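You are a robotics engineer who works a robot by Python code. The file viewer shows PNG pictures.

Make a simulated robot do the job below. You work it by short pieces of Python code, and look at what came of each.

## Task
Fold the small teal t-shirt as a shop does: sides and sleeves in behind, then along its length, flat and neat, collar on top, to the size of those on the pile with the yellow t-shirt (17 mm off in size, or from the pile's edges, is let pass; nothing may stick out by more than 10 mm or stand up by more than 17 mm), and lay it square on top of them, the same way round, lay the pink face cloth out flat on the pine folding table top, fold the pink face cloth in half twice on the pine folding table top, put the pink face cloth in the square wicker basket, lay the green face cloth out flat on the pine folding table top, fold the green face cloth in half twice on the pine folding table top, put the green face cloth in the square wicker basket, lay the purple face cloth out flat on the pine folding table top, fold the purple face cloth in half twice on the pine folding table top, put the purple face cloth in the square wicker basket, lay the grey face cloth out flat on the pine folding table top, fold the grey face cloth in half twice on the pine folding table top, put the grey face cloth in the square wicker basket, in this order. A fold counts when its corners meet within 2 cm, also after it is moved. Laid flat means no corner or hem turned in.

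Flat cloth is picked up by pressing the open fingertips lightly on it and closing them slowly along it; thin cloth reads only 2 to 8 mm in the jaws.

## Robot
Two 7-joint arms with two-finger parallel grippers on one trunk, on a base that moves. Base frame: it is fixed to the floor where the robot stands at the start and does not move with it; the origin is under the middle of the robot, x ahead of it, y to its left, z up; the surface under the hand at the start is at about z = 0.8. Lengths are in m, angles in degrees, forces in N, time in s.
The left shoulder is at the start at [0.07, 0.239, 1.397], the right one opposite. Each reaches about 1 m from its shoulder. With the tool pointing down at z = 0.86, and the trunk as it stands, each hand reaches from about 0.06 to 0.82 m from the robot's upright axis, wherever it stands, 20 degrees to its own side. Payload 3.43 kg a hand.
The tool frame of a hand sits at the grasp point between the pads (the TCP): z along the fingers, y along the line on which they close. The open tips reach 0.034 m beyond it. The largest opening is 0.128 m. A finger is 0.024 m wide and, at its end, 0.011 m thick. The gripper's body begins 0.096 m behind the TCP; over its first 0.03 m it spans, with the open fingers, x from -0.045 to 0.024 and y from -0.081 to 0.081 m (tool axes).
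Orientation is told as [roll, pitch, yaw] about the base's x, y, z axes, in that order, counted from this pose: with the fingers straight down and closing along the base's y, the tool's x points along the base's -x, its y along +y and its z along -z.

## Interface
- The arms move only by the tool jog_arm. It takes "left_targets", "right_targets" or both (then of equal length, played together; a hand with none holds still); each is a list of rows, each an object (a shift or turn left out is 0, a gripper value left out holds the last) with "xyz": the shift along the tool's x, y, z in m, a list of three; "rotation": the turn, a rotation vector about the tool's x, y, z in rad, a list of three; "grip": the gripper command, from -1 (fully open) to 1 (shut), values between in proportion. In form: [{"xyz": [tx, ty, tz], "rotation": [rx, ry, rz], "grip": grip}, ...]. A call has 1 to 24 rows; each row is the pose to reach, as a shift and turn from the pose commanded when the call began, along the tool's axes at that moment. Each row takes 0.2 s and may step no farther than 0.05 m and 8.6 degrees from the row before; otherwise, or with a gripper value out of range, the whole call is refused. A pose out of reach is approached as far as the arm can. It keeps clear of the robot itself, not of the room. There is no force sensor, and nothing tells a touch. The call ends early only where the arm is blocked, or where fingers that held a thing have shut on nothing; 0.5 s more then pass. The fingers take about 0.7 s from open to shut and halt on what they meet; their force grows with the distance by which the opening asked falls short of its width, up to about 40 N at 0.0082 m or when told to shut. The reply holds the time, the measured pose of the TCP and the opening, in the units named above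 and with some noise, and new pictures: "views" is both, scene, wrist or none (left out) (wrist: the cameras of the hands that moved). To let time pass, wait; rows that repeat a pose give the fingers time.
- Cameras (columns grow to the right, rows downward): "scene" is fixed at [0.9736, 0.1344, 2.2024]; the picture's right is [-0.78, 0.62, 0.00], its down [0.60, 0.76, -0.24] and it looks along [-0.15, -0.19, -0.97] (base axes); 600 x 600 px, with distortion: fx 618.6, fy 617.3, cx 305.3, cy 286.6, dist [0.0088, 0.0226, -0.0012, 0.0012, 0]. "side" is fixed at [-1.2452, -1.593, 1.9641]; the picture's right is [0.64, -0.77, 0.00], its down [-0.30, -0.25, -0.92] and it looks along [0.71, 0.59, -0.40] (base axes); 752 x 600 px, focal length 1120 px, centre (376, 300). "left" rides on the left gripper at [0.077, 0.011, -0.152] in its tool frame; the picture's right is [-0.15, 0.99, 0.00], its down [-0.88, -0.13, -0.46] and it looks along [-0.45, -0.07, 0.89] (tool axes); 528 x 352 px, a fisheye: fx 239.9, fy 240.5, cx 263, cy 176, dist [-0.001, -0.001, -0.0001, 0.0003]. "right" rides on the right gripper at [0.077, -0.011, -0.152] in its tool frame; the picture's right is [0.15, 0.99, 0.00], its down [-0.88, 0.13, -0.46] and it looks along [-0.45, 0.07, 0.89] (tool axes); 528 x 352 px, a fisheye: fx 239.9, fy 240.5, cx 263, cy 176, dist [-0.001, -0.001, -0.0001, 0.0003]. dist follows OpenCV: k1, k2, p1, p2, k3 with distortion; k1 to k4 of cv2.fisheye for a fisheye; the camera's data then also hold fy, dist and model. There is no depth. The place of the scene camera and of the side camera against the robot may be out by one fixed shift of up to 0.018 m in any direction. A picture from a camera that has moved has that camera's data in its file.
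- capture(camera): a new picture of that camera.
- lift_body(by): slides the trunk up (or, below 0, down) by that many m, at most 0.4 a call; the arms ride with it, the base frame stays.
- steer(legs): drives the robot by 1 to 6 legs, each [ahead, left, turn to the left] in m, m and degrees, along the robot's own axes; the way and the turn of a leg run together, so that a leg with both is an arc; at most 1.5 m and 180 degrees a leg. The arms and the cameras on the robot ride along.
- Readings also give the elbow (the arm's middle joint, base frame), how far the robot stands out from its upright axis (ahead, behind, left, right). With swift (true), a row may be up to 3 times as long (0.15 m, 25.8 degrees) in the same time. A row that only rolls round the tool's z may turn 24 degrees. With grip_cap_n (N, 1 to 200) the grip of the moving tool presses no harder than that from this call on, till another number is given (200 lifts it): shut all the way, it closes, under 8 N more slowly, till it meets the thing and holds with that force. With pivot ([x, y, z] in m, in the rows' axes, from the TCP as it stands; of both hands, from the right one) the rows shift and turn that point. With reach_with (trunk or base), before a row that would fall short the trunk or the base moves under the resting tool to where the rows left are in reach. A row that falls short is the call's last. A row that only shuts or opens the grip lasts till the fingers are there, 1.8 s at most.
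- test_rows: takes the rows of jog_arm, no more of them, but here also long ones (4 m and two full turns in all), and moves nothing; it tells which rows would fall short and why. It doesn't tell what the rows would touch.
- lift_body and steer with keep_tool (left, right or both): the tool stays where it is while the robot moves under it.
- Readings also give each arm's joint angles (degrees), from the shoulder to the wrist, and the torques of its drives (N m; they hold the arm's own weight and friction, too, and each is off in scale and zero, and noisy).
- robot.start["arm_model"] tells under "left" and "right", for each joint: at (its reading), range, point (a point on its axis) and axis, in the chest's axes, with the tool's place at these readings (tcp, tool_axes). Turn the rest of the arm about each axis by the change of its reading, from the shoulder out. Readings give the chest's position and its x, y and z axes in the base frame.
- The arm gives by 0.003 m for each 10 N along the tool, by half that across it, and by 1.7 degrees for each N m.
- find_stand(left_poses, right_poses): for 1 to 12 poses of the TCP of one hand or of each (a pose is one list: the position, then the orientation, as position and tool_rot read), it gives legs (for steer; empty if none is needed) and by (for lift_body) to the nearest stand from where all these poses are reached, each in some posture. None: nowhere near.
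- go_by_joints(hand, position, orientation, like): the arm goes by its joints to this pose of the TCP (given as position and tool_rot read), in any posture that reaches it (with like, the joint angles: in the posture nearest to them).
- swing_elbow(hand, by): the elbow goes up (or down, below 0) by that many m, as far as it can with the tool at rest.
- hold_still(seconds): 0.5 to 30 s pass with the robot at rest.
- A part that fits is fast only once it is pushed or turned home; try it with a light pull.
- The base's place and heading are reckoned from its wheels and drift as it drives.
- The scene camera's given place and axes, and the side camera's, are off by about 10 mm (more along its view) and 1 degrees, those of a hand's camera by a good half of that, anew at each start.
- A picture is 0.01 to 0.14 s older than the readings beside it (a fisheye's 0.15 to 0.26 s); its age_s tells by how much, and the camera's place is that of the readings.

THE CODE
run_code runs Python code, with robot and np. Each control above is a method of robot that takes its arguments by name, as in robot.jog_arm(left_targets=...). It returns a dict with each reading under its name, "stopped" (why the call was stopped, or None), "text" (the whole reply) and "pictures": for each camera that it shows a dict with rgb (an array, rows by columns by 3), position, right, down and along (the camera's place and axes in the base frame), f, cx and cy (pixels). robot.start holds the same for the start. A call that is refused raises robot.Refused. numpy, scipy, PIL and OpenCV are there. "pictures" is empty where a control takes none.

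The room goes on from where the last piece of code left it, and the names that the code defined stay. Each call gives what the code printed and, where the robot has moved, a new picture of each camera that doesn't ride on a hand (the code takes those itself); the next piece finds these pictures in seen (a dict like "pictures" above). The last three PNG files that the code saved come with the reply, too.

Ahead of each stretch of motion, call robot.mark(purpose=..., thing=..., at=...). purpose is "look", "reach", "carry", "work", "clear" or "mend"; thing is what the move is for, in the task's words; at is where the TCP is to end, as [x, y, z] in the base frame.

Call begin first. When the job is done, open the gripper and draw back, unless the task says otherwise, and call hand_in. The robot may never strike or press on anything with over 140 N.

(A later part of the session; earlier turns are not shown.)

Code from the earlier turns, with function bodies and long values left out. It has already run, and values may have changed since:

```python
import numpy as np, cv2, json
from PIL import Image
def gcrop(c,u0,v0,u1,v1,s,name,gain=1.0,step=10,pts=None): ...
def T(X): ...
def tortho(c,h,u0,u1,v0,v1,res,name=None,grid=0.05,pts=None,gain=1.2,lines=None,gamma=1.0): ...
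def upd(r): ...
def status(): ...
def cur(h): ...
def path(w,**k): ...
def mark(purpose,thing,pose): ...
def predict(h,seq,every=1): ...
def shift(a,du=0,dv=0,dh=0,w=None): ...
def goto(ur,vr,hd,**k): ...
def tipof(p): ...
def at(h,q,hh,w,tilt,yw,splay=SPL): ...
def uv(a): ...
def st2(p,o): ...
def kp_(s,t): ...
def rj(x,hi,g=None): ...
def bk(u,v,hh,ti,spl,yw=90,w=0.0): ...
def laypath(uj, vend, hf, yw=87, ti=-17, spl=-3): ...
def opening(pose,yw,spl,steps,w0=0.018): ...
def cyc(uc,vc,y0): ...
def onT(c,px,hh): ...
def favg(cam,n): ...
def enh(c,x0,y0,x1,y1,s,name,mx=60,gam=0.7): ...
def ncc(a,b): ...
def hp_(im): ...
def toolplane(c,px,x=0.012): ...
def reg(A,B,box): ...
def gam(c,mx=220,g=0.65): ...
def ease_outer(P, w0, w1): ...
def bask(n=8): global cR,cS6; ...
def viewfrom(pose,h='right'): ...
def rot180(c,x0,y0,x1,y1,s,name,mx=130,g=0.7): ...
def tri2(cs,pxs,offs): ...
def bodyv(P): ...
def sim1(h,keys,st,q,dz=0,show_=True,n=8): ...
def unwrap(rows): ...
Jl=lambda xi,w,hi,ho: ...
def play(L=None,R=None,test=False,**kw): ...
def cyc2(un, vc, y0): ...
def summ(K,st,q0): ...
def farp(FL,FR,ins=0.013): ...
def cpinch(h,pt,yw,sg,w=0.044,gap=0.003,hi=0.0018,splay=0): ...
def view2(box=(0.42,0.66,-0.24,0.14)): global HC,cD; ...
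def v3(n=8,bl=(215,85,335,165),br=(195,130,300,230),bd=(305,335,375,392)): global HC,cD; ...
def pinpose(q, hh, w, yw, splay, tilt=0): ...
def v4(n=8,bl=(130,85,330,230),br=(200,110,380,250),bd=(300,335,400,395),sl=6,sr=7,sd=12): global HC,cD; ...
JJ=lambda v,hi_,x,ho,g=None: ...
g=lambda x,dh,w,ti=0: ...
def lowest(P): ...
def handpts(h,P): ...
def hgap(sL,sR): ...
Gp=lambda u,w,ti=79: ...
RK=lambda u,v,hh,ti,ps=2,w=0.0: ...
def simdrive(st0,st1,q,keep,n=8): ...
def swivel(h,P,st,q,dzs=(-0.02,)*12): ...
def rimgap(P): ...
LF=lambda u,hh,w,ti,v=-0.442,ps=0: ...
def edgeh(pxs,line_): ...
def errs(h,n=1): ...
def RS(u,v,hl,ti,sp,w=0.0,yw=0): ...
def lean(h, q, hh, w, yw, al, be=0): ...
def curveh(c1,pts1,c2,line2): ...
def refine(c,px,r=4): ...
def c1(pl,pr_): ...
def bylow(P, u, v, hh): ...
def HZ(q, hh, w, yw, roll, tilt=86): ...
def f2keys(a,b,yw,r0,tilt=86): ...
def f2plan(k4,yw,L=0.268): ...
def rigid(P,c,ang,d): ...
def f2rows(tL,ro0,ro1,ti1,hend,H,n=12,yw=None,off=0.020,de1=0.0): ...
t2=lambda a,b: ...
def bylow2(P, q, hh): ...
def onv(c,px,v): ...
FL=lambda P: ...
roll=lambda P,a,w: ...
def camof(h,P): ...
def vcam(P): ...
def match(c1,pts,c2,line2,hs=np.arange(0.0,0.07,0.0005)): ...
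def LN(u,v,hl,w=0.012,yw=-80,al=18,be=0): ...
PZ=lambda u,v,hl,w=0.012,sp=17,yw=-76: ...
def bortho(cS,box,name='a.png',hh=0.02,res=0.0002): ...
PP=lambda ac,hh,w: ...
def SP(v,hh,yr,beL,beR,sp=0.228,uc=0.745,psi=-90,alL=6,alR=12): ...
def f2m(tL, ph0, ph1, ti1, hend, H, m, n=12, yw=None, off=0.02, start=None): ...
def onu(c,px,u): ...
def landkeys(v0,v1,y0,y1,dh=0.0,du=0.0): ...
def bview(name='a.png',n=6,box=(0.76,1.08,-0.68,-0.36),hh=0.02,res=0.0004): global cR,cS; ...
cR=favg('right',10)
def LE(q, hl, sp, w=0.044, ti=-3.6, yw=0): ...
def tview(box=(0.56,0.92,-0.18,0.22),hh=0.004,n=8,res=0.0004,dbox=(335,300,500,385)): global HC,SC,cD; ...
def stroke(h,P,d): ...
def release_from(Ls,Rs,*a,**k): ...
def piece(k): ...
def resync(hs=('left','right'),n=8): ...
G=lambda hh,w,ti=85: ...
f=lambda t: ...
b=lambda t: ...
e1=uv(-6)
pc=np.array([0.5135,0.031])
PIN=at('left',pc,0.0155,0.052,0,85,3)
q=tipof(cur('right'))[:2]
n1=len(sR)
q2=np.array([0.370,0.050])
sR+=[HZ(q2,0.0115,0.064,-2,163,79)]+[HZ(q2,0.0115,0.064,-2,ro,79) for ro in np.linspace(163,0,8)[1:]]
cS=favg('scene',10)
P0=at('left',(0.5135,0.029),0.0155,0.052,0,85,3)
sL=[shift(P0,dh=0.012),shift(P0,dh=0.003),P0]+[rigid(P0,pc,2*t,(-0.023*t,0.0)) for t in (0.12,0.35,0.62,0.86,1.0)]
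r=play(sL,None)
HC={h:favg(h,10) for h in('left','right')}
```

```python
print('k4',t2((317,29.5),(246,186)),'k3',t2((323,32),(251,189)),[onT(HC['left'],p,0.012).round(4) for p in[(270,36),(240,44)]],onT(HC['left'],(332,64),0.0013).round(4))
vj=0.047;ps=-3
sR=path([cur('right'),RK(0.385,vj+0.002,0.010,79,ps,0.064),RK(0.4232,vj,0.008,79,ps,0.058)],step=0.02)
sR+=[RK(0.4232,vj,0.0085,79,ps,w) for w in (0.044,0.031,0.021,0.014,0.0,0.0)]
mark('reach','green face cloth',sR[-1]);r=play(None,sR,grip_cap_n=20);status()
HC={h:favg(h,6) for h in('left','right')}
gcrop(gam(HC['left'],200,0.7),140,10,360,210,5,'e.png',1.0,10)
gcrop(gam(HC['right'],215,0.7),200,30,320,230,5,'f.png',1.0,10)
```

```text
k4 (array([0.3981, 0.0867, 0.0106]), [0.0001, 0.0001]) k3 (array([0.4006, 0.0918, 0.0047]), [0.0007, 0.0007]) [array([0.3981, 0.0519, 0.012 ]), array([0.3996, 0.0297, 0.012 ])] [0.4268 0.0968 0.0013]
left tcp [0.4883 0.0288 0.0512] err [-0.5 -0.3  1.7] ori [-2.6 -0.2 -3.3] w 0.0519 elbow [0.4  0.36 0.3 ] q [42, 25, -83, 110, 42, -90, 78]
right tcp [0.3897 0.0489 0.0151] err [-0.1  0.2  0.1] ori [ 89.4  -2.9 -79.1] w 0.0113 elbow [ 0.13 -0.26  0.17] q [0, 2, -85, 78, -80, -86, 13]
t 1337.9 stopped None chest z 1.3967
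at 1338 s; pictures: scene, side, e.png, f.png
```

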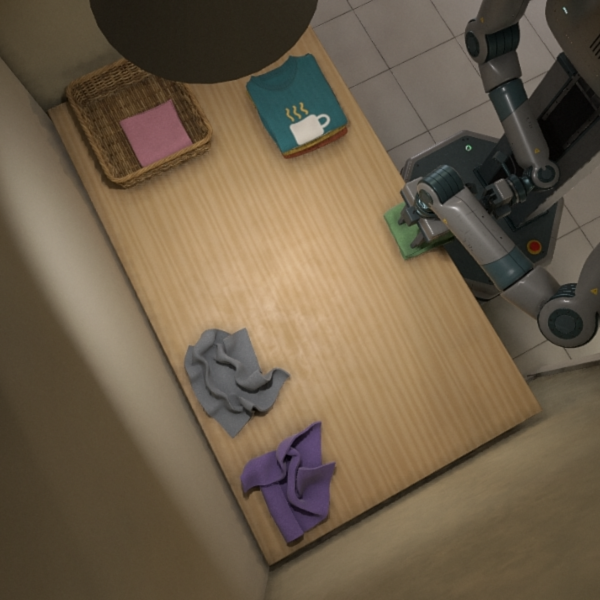

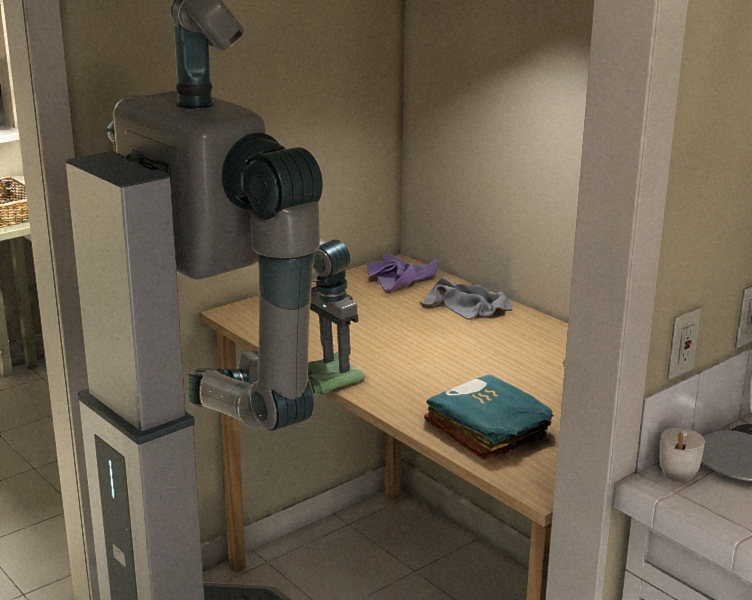

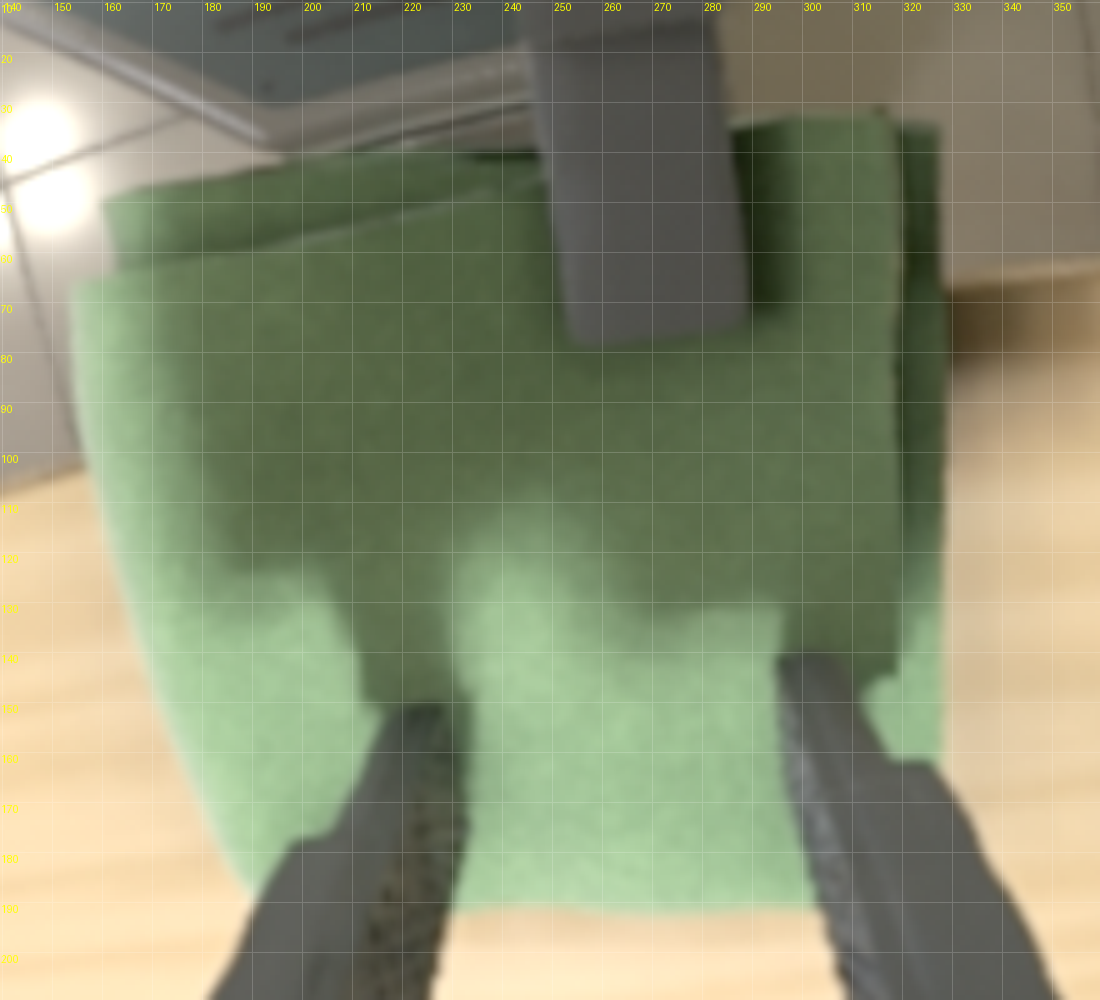

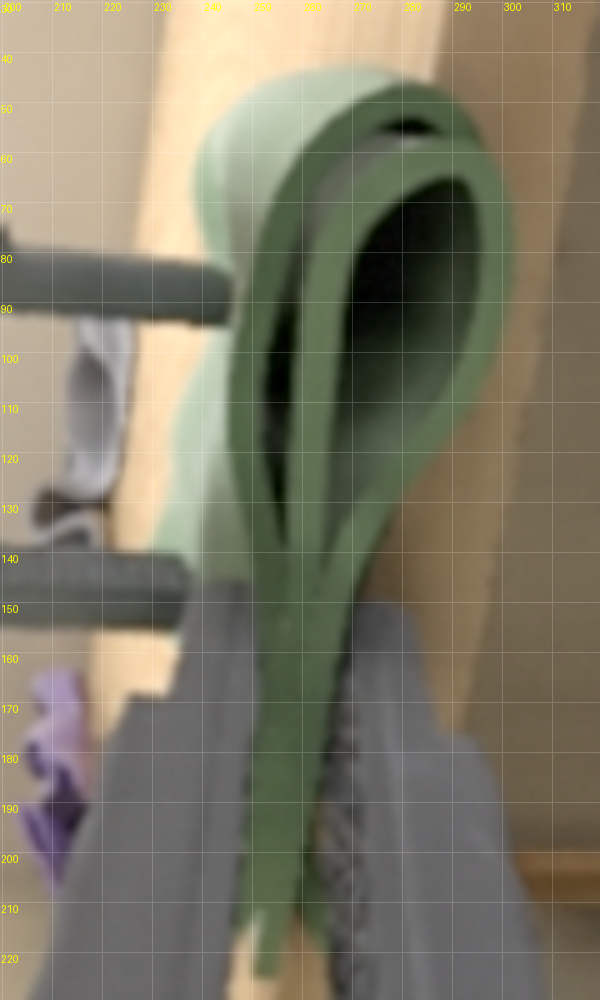

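```python
P0=cur('left')
LP=at('left',(0.62,0.19),0.10,0.044,14,15,-12)
sL=path([P0,shift(P0,dh=0.02),at('left',(0.505,0.06),0.075,0.05,3,76,0),at('left',(0.56,0.15),0.11,0.046,10,45,-8),LP],step=0.035)
sR=[cur('right')]*5+path([cur('right'),RK(0.428,vj,0.033,69,ps),RK(0.455,vj-0.004,0.077,52,ps),RK(0.515,vj-0.03,0.135,32,ps),RK(0.625,-0.12,0.205,21,ps)],step=0.028,ang=6)
print(len(sL),len(sR),hgap(sL,sR));EL=predict('left',sL);ER=predict('right',sR);r=play(sL,sR,test=True)
```

```text
12 21 [0.055 0.069 0.079 0.09  0.104 0.115 0.123 0.132 0.117 0.1   0.086 0.072
 0.067 0.063 0.06  0.067 0.082 0.1   0.119 0.137 0.147]
left elbow v range 0.36 0.42 h min 0.31 end [0.46 0.42 0.45] q [66, 35, -96, 106, 51, -89, 2] res 0.0
right elbow v range -0.27 -0.11 h min 0.17 end [ 0.27 -0.11  0.23] q [17, -23, -8, 119, -27, -115, -92] res 0.0015
test 21 rows: every row is in reach
at 1338 s; pictures: scene, side
```

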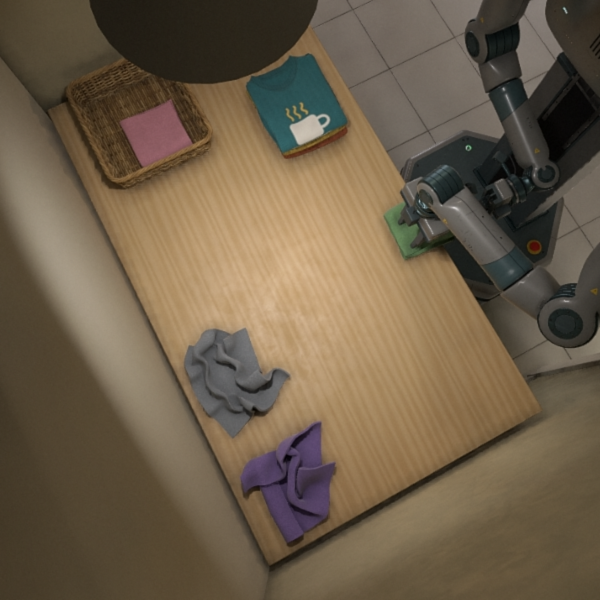

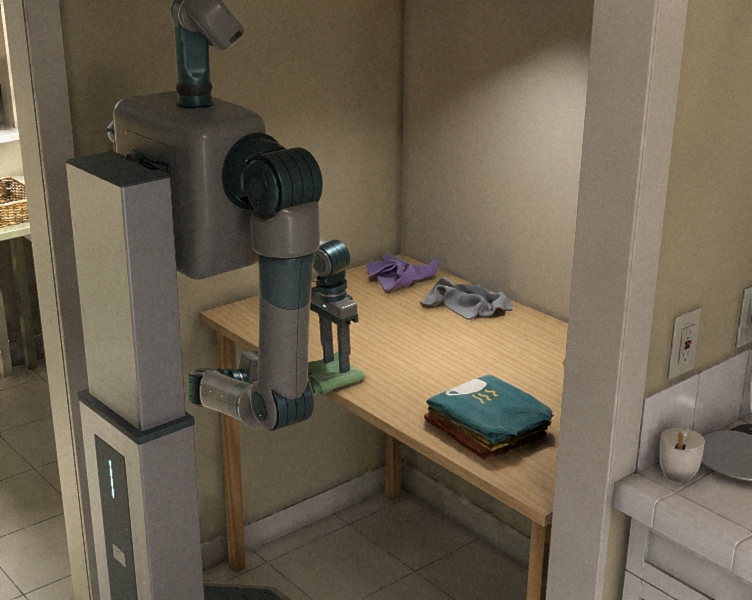

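```python
LP=at('left',(0.60,0.20),0.10,0.044,16,20,-4)
sL=path([P0,shift(P0,dh=0.02),at('left',(0.505,0.07),0.075,0.05,3,76,0),at('left',(0.55,0.165),0.11,0.046,10,48,-3),LP],step=0.035)
for K in ([(0.428,vj,0.033,69),(0.455,vj-0.012,0.077,54),(0.52,vj-0.07,0.135,39),(0.635,-0.14,0.195,32)],[(0.428,vj,0.033,69),(0.46,vj-0.015,0.077,55),(0.54,vj-0.08,0.135,42),(0.66,-0.15,0.19,35)]):
    sR=[cur('right')]*5+path([cur('right')]+[RK(*k,ps) for k in K],step=0.028,ang=6)
    print(len(sL),len(sR),hgap(sL,sR).min());EL=predict('left',sL);ER=predict('right',sR);print(ER[5::2].round(2).tolist())
```

```text
12 21 0.055
left elbow v range 0.36 0.46 h min 0.31 end [0.42 0.46 0.44] q [63, 42, -95, 114, 46, -84, 8] res 0.0002
right elbow v range -0.32 -0.26 h min 0.17 end [ 0.31 -0.32  0.21] q [21, 9, -34, 124, 0, -111, -52] res 0.0
[[0.13, -0.26, 0.17], [0.13, -0.28, 0.17], [0.15, -0.28, 0.17], [0.17, -0.28, 0.17], [0.21, -0.28, 0.18], [0.24, -0.29, 0.18], [0.27, -0.31, 0.19], [0.3, -0.32, 0.21]]
12 21 0.055
left elbow v range 0.36 0.46 h min 0.31 end [0.42 0.46 0.44] q [63, 42, -95, 114, 46, -84, 8] res 0.0002
right elbow v range -0.35 -0.26 h min 0.17 end [ 0.32 -0.35  0.22] q [22, 12, -35, 121, 1, -105, -50] res 0.0001
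[[0.13, -0.26, 0.17], [0.13, -0.28, 0.17], [0.15, -0.28, 0.17], [0.18, -0.29, 0.17], [0.22, -0.29, 0.18], [0.25, -0.31, 0.19], [0.28, -0.33, 0.2], [0.31, -0.34, 0.21]]
at 1338 s; pictures: none, as the robot has not moved
```

```python
mark('carry','green face cloth',RK(1.0,-0.52,0.16,19,-8));r=play(sL,sR,grip_cap_n=25);status()
if not r['bad']:
    goto(0.21,-0.04,0.85);status()
HC={h:favg(h,4) for h in('left','right')}
Image.fromarray(np.vstack([gam(HC[h],230,0.8)['rgb'] for h in('left','right')])).resize((1056,1408),Image.BICUBIC).save('h.png')
cD=favg('side',6);gcrop(gam(cD,220,0.8),390,250,560,380,7,'d.png',1.0,10)
cS=favg('scene',8);bortho(cS,(0.76,1.08,-0.68,-0.36),'a.png',0.025,0.0004)
```

```text
left tcp [0.5894 0.1951 0.1323] err [-2.6  0.6 -0.3] ori [-70.    9.1 -13.6] w 0.0429 elbow [0.42 0.47 0.44] q [63, 42, -95, 115, 46, -85, 9]
right tcp [ 0.6399 -0.1477  0.2174] err [-0.6  1.3 -0.5] ori [ 87.5  -1.6 -35.2] w 0.0107 elbow [ 0.32 -0.35  0.22] q [22, 13, -36, 122, 1, -106, -48]
t 1343.5 stopped None chest z 1.3971
base [ 0.2124 -0.0376  1.1526] None
left tcp [0.7376 0.1993 0.1322] err [0. 0. 0.] ori [-69.7   9.1 -13.6] w 0.0429 elbow [0.57 0.47 0.44] q [63, 42, -95, 115, 46, -85, 9]
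right tcp [ 0.7892 -0.1432  0.218 ] err [0. 0. 0.] ori [ 87.9  -1.7 -35.1] w 0.0107 elbow [ 0.47 -0.35  0.22] q [22, 13, -36, 122, 0, -106, -49]
t 1346.2 stopped None chest z 1.3971
at 1346 s; pictures: scene, side, h.png, d.png, a.png
```

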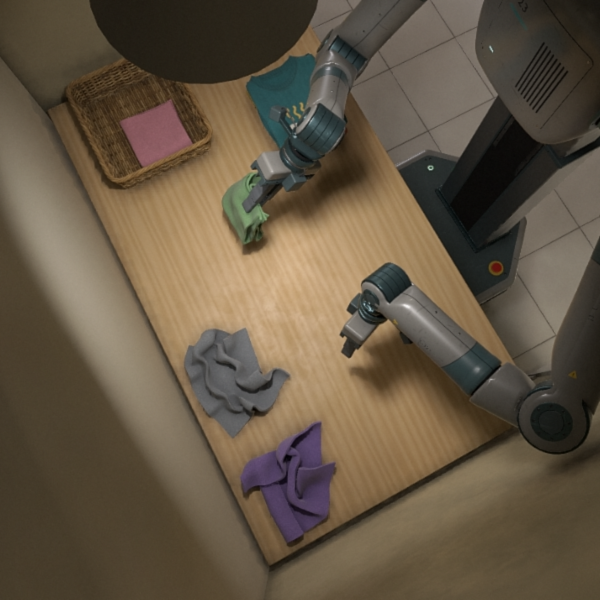

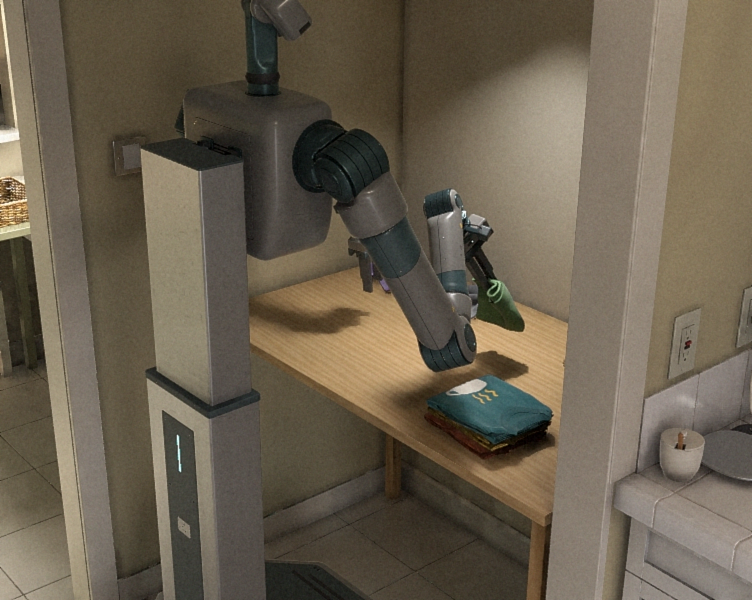

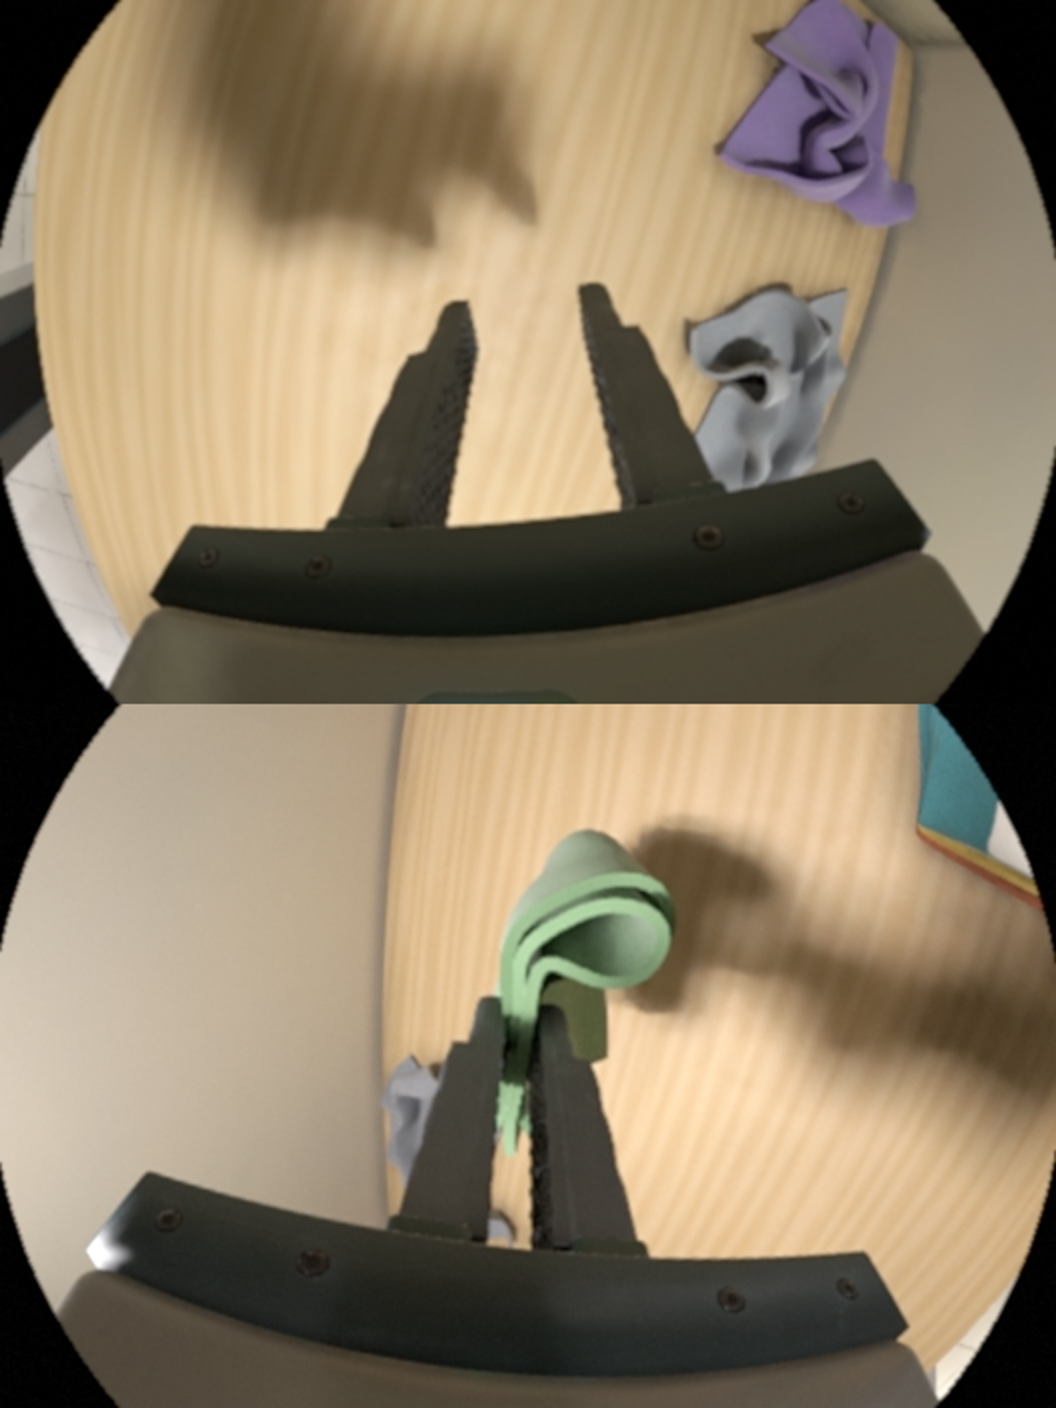

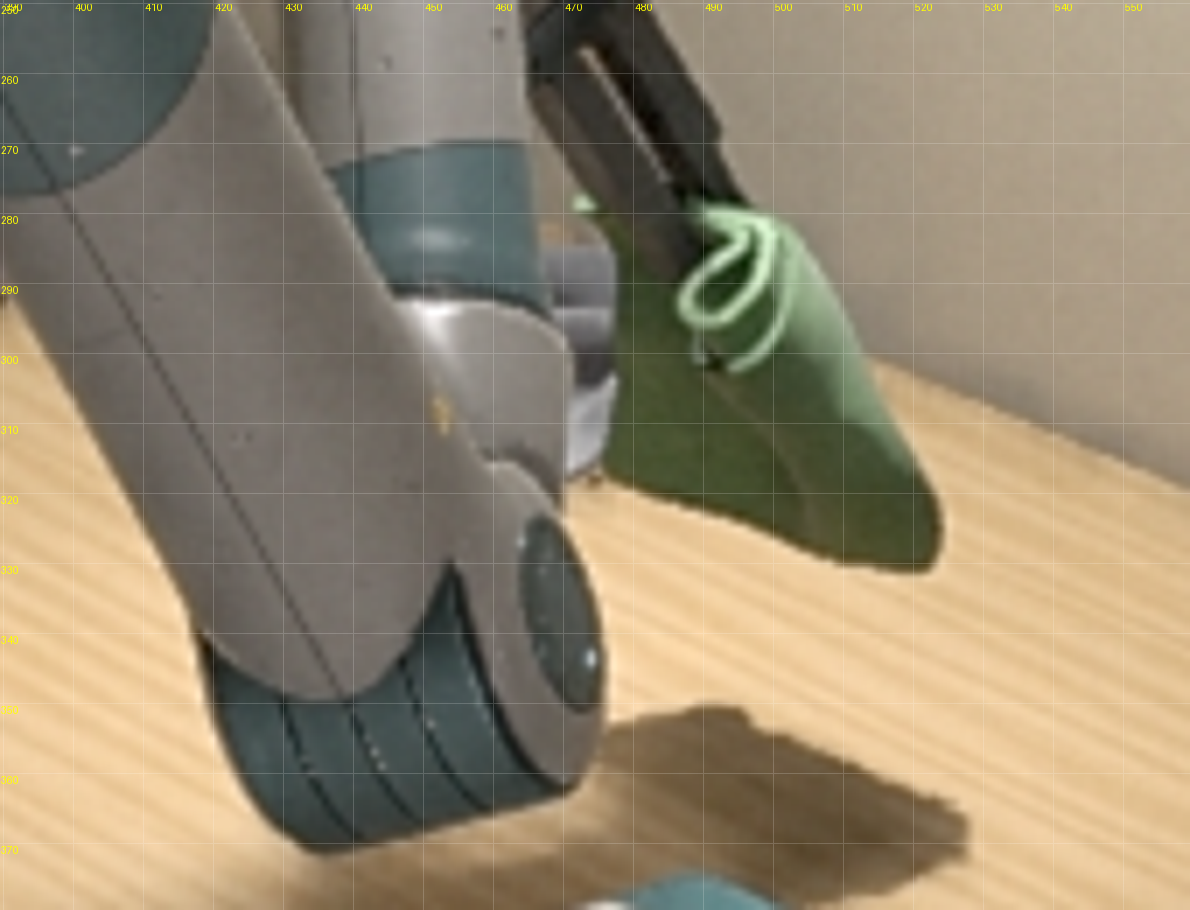

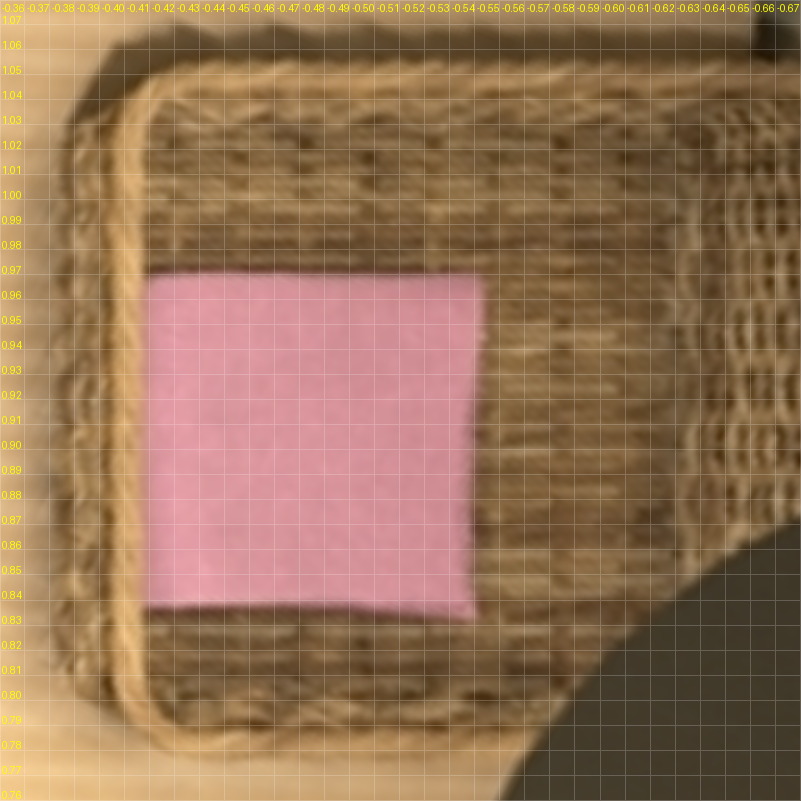

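```python
K=[(1.005,0.156,19,-0.515,-10),(1.008,0.122,19,-0.515,-10),(0.977,0.114,28,-0.521,-7.5),(0.941,0.098,36,-0.529,-4.5),(0.908,0.076,39,-0.536,-1.5),(0.888,0.058,39,-0.540,0),(0.883,0.048,38,-0.540,0)]
LKs=[RK(u,v,h_,ti,ps_) for u,h_,ti,v,ps_ in K]
sR=path([cur('right'),RK(0.90,-0.26,0.226,33,-4),RK(0.95,-0.44,0.228,32,-7),RK(0.99,-0.508,0.19,24,-9),LKs[0]],step=0.035,ang=6)
s2=path(LKs,step=0.02,ang=4)
E=predict('right',sR+s2);print([rimgap(p) for p in s2[-4:]]);r=play(None,sR+s2,test=True)
def camv(P): return T(P[0]+P[1]@np.array([0.077+0.03,-0.011,-0.152]))
print([camv(p).round(3) for p in (LKs[0],LKs[-1])])
```

```text
right elbow v range -0.54 -0.36 h min 0.22 end [ 0.38 -0.54  0.27] q [10, 38, -6, 85, 37, -54, -86] res 0.0001
[(0.044, 0.108), (0.035, 0.112), (0.033, 0.117), (0.031, 0.115)]
test 26 rows: every row is in reach
[array([ 0.937, -0.612,  0.335]), array([ 0.777, -0.647,  0.201])]
at 1346 s; pictures: scene, side
```

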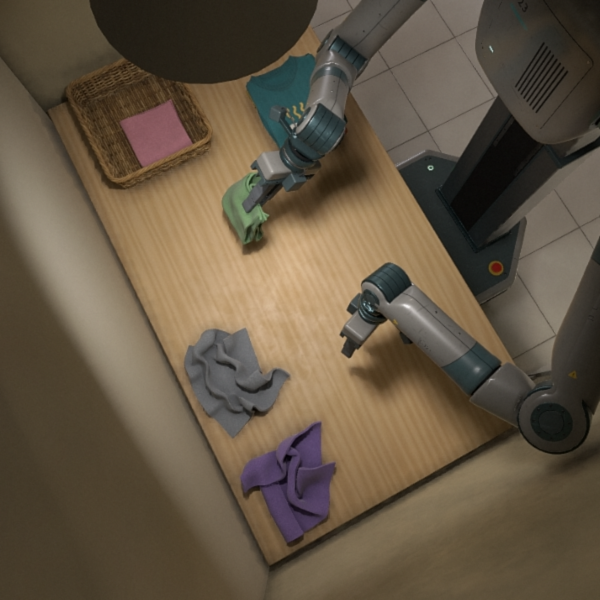

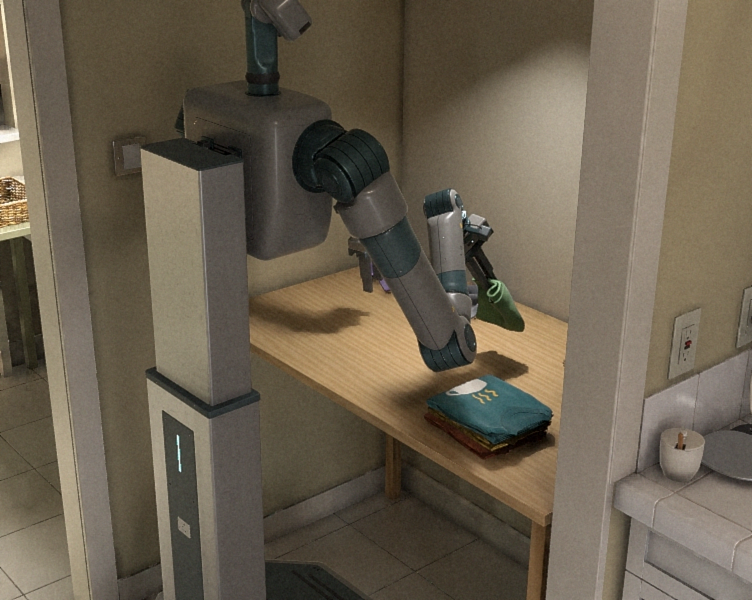

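```python
mark('carry','green face cloth',LKs[-1]);r=play(None,sR,grip_cap_n=25);status();bview()
```

```text
left tcp [0.7379 0.1983 0.1323] err [ 0.3 -1.   0.1] ori [-69.8   9.2 -13.5] w 0.0429 elbow [0.57 0.47 0.44] q [63, 42, -95, 115, 46, -85, 9]
right tcp [ 0.9944 -0.5144  0.1877] err [ 0.3 -1.3 -0.4] ori [ 80.7  -3.1 -19. ] w 0.0107 elbow [ 0.58 -0.48  0.36] q [46, 30, -16, 62, 30, -84, -81]
t 1350.1 stopped None chest z 1.3969
at 1351 s; pictures: scene, side, a.png, h.png
```

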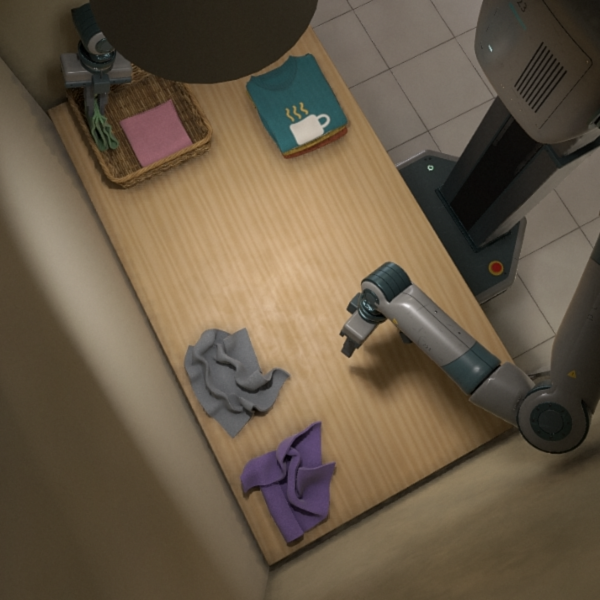

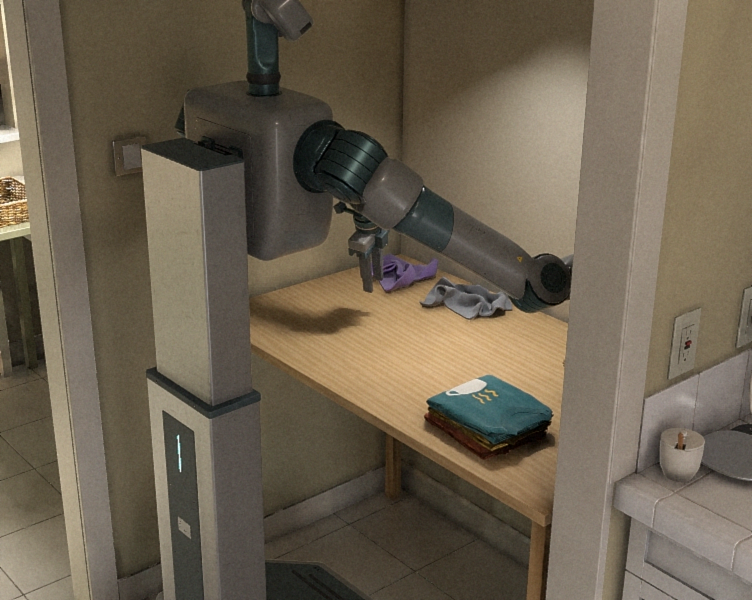

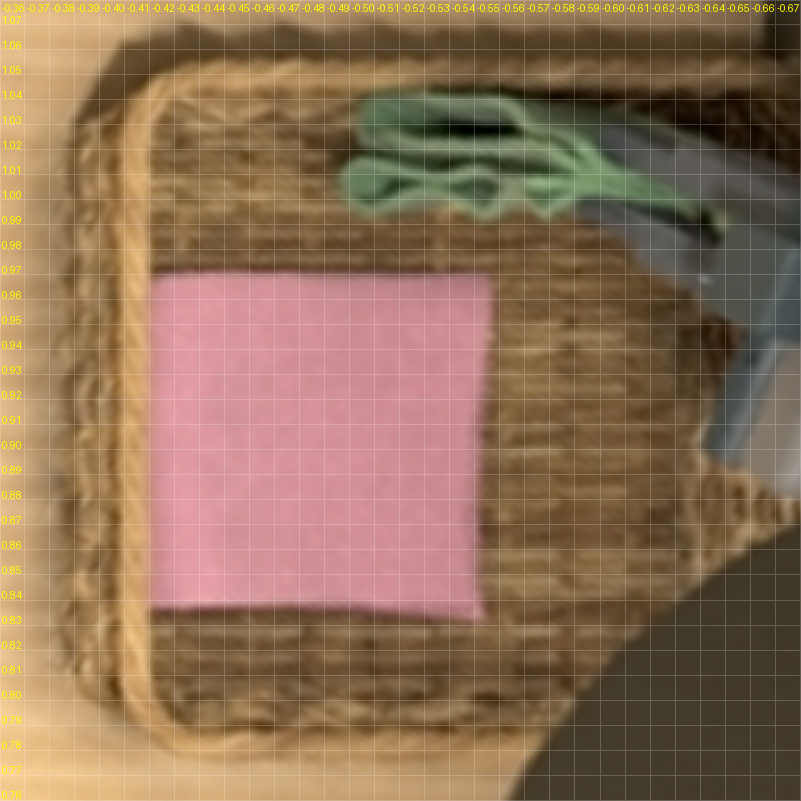

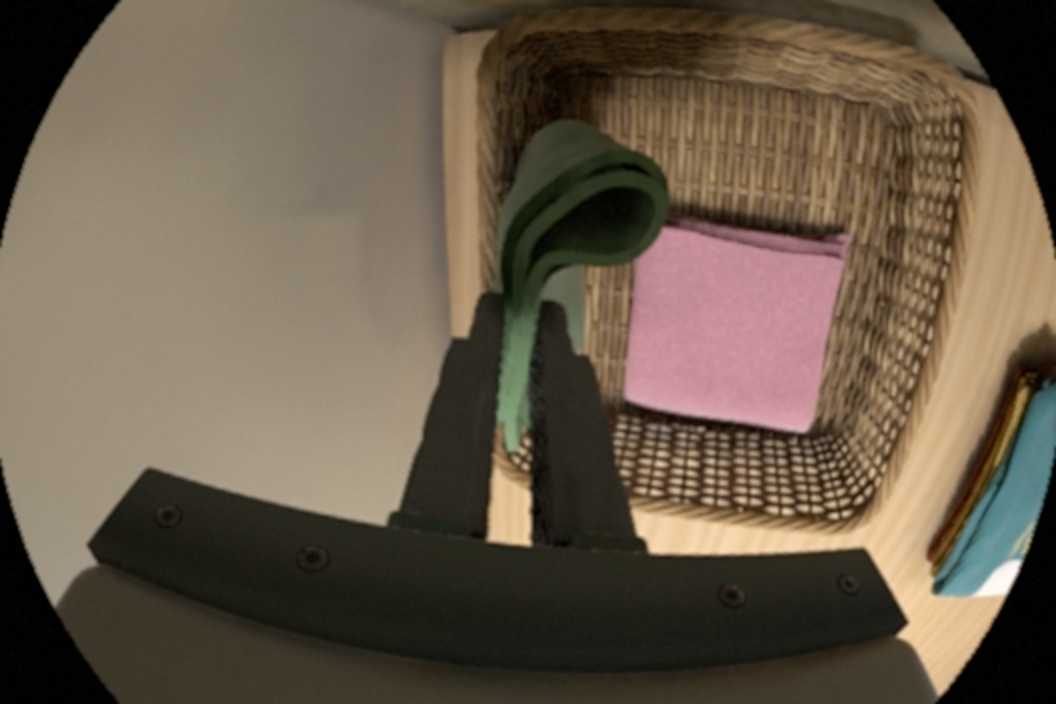

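```python
s2=path([cur('right')]+LKs[1:6],step=0.02,ang=4);print([tipof(p).round(3).tolist() for p in s2])
r=play(None,s2[:-2],grip_cap_n=25);status();bview()
```

```text
[[1.006, -0.515, 0.147], [1.005, -0.515, 0.128], [0.994, -0.518, 0.118], [0.982, -0.52, 0.115], [0.968, -0.523, 0.11], [0.953, -0.526, 0.103], [0.938, -0.53, 0.095], [0.923, -0.533, 0.086], [0.909, -0.536, 0.076], [0.895, -0.539, 0.064], [0.888, -0.54, 0.058]]
left tcp [0.7382 0.198  0.1321] err [ 0.5 -1.2 -0.1] ori [-69.8   9.2 -13.5] w 0.0429 elbow [0.57 0.47 0.44] q [63, 42, -95, 115, 46, -84, 9]
right tcp [ 0.8881 -0.5356  0.1019] err [ 0.6 -0.4 -0.5] ori [ 88.8  -1.  -38.4] w 0.0107 elbow [ 0.4  -0.53  0.27] q [13, 38, -6, 87, 34, -58, -84]
t 1354.0 stopped None chest z 1.3971
at 1354 s; pictures: scene, side, a.png, h.png
```

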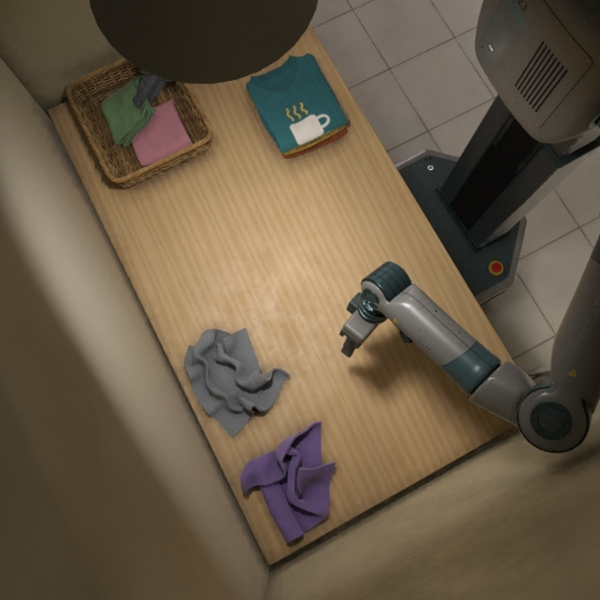

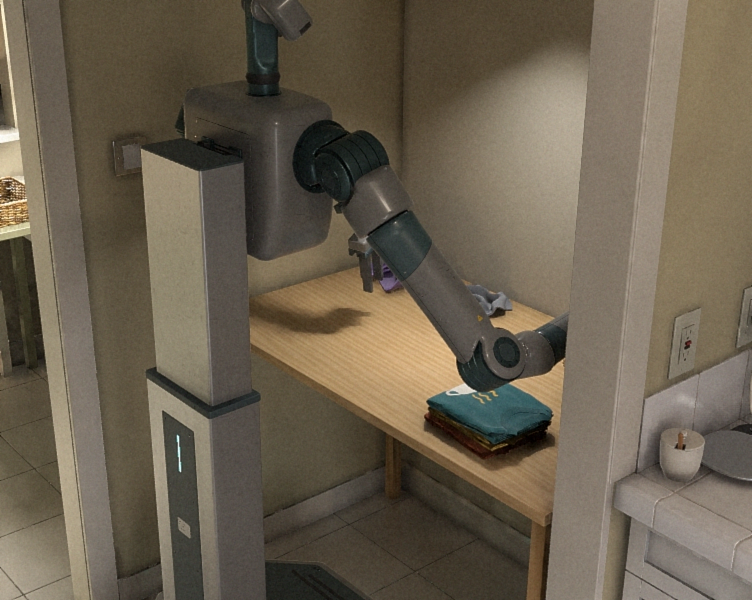

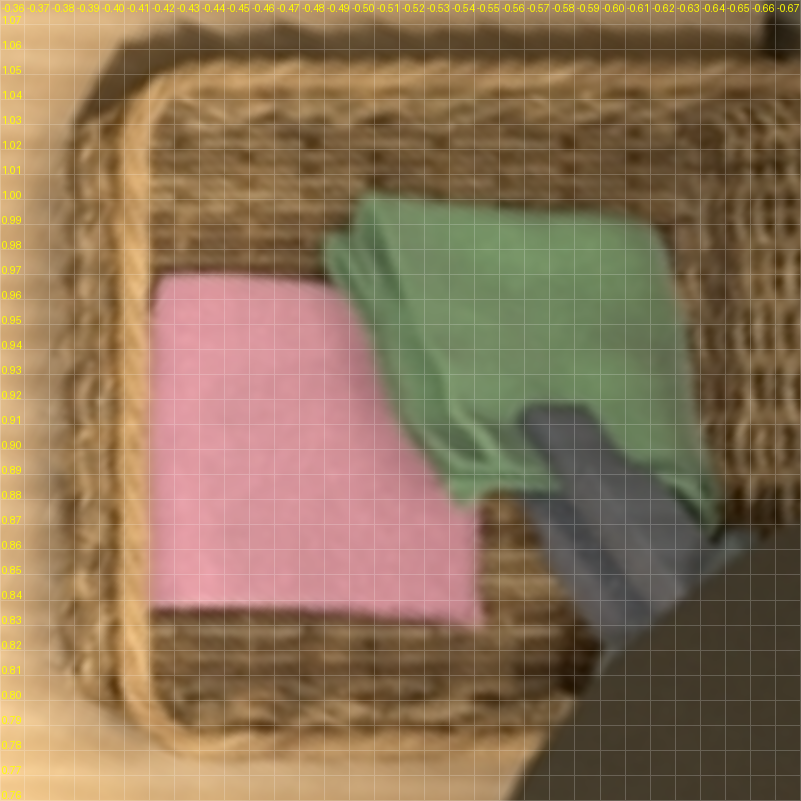

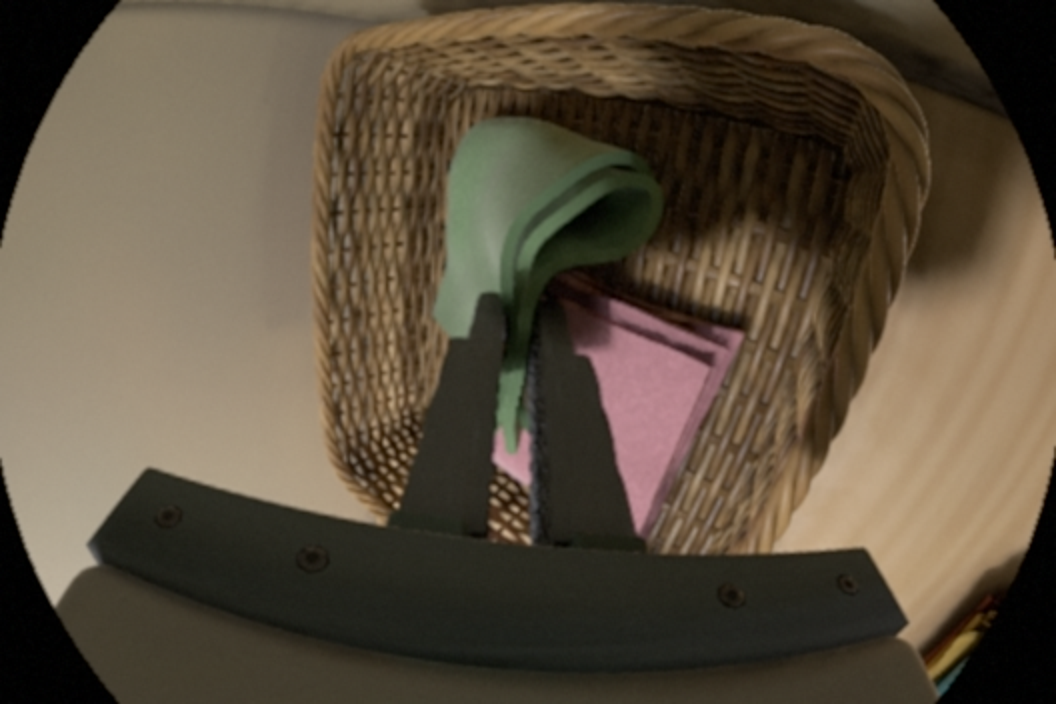

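```python
vb=-0.537
s3=[RK(0.897,vb,0.066,39,-0.5),RK(0.888,vb,0.057,39,0),RK(0.883,vb,0.050,38,0)]
r=play(None,s3,grip_cap_n=25);status();bview(box=(0.80,1.04,-0.68,-0.44),res=0.0003,hh=0.03)
```

```text
left tcp [0.7382 0.1982 0.132 ] err [ 0.6 -1.1 -0.2] ori [-69.8   9.2 -13.5] w 0.0429 elbow [0.57 0.47 0.44] q [63, 42, -95, 115, 46, -84, 9]
right tcp [ 0.862  -0.5373  0.0767] err [-0.  -0.3 -0.1] ori [ 90.    0.  -38.2] w 0.0107 elbow [ 0.37 -0.54  0.27] q [9, 39, -6, 87, 36, -55, -85]
t 1355.1 stopped None chest z 1.3971
at 1357 s; pictures: scene, side, a.png, h.png
```

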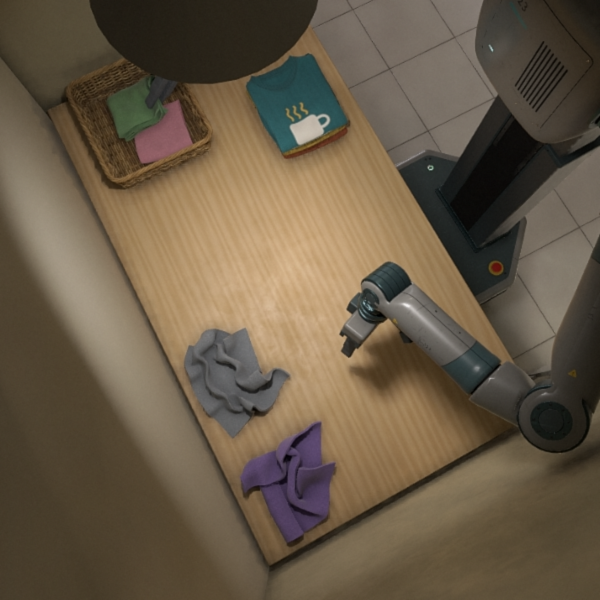

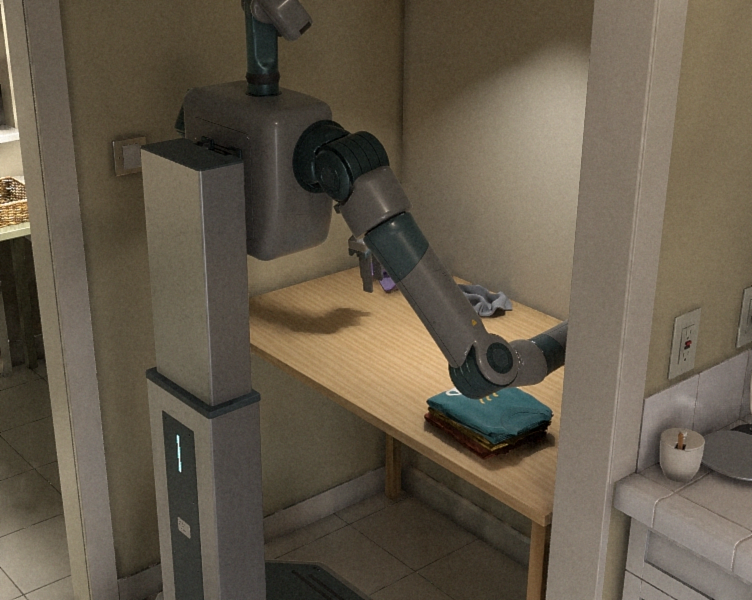

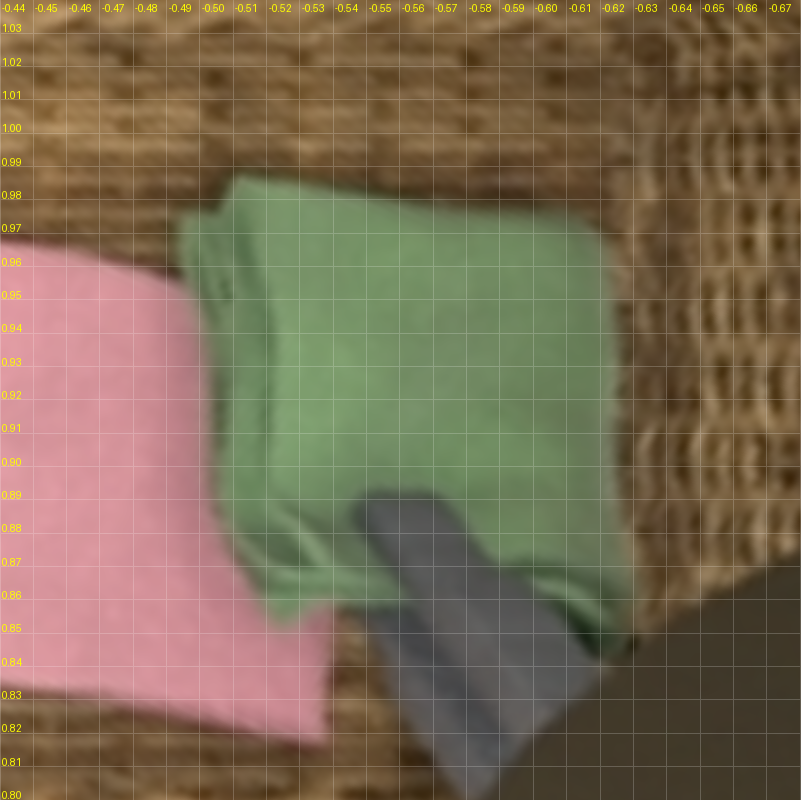

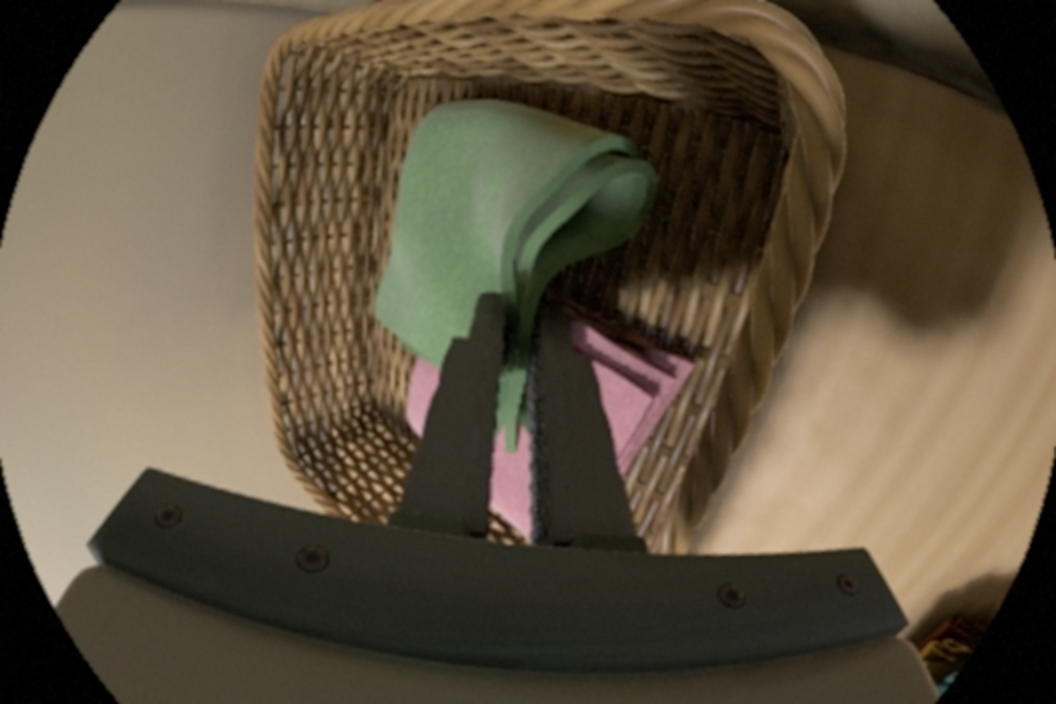

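```python
RELg=[(0.8785,.0455,.017,37),(.874,.043,.026,34),(.867,.041,.035,29),(.858,.040,.044,22),(.849,.040,.052,14),(.842,.042,.058,8),(.838,.047,.062,4)]
sR=[LF(u,h_,w,ti,vb) for u,h_,w,ti in RELg]+[LF(0.838,0.062,0.062,4,vb),LF(0.838,0.085,0.06,6,vb)]
print([rimgap(p) for p in sR]);E=predict('right',sR)
mark('clear','green face cloth',sR[-1]);r=play(None,sR,grip_cap_n=25);status()
bview(box=(0.78,1.02,-0.66,-0.42),res=0.0003,hh=0.035,n=10)
gcrop(gam(cR,150,0.7),150,50,350,250,5,'b.png',1.0,10)
```

```text
[(0.032, 0.113), (0.036, 0.114), (0.036, 0.116), (0.037, 0.12), (0.037, 0.126), (0.036, 0.131), (0.035, 0.136), (0.037, 0.137), (0.038, 0.137)]
right elbow v range -0.54 -0.52 h min 0.27 end [ 0.5  -0.53  0.33] q [33, 39, -18, 72, 42, -92, -87] res 0.0
left tcp [0.7381 0.1982 0.132 ] err [ 0.5 -1.  -0.2] ori [-69.8   9.2 -13.5] w 0.0429 elbow [0.57 0.47 0.44] q [63, 42, -95, 115, 46, -85, 9]
right tcp [ 0.8645 -0.5372  0.1216] err [ 0.3 -0.2 -0.3] ori [89.9  0.2 -6.1] w 0.0618 elbow [ 0.5  -0.54  0.33] q [32, 39, -17, 74, 42, -93, -87]
t 1359.8 stopped None chest z 1.397
at 1360 s; pictures: scene, side, a.png, h.png, b.png
```

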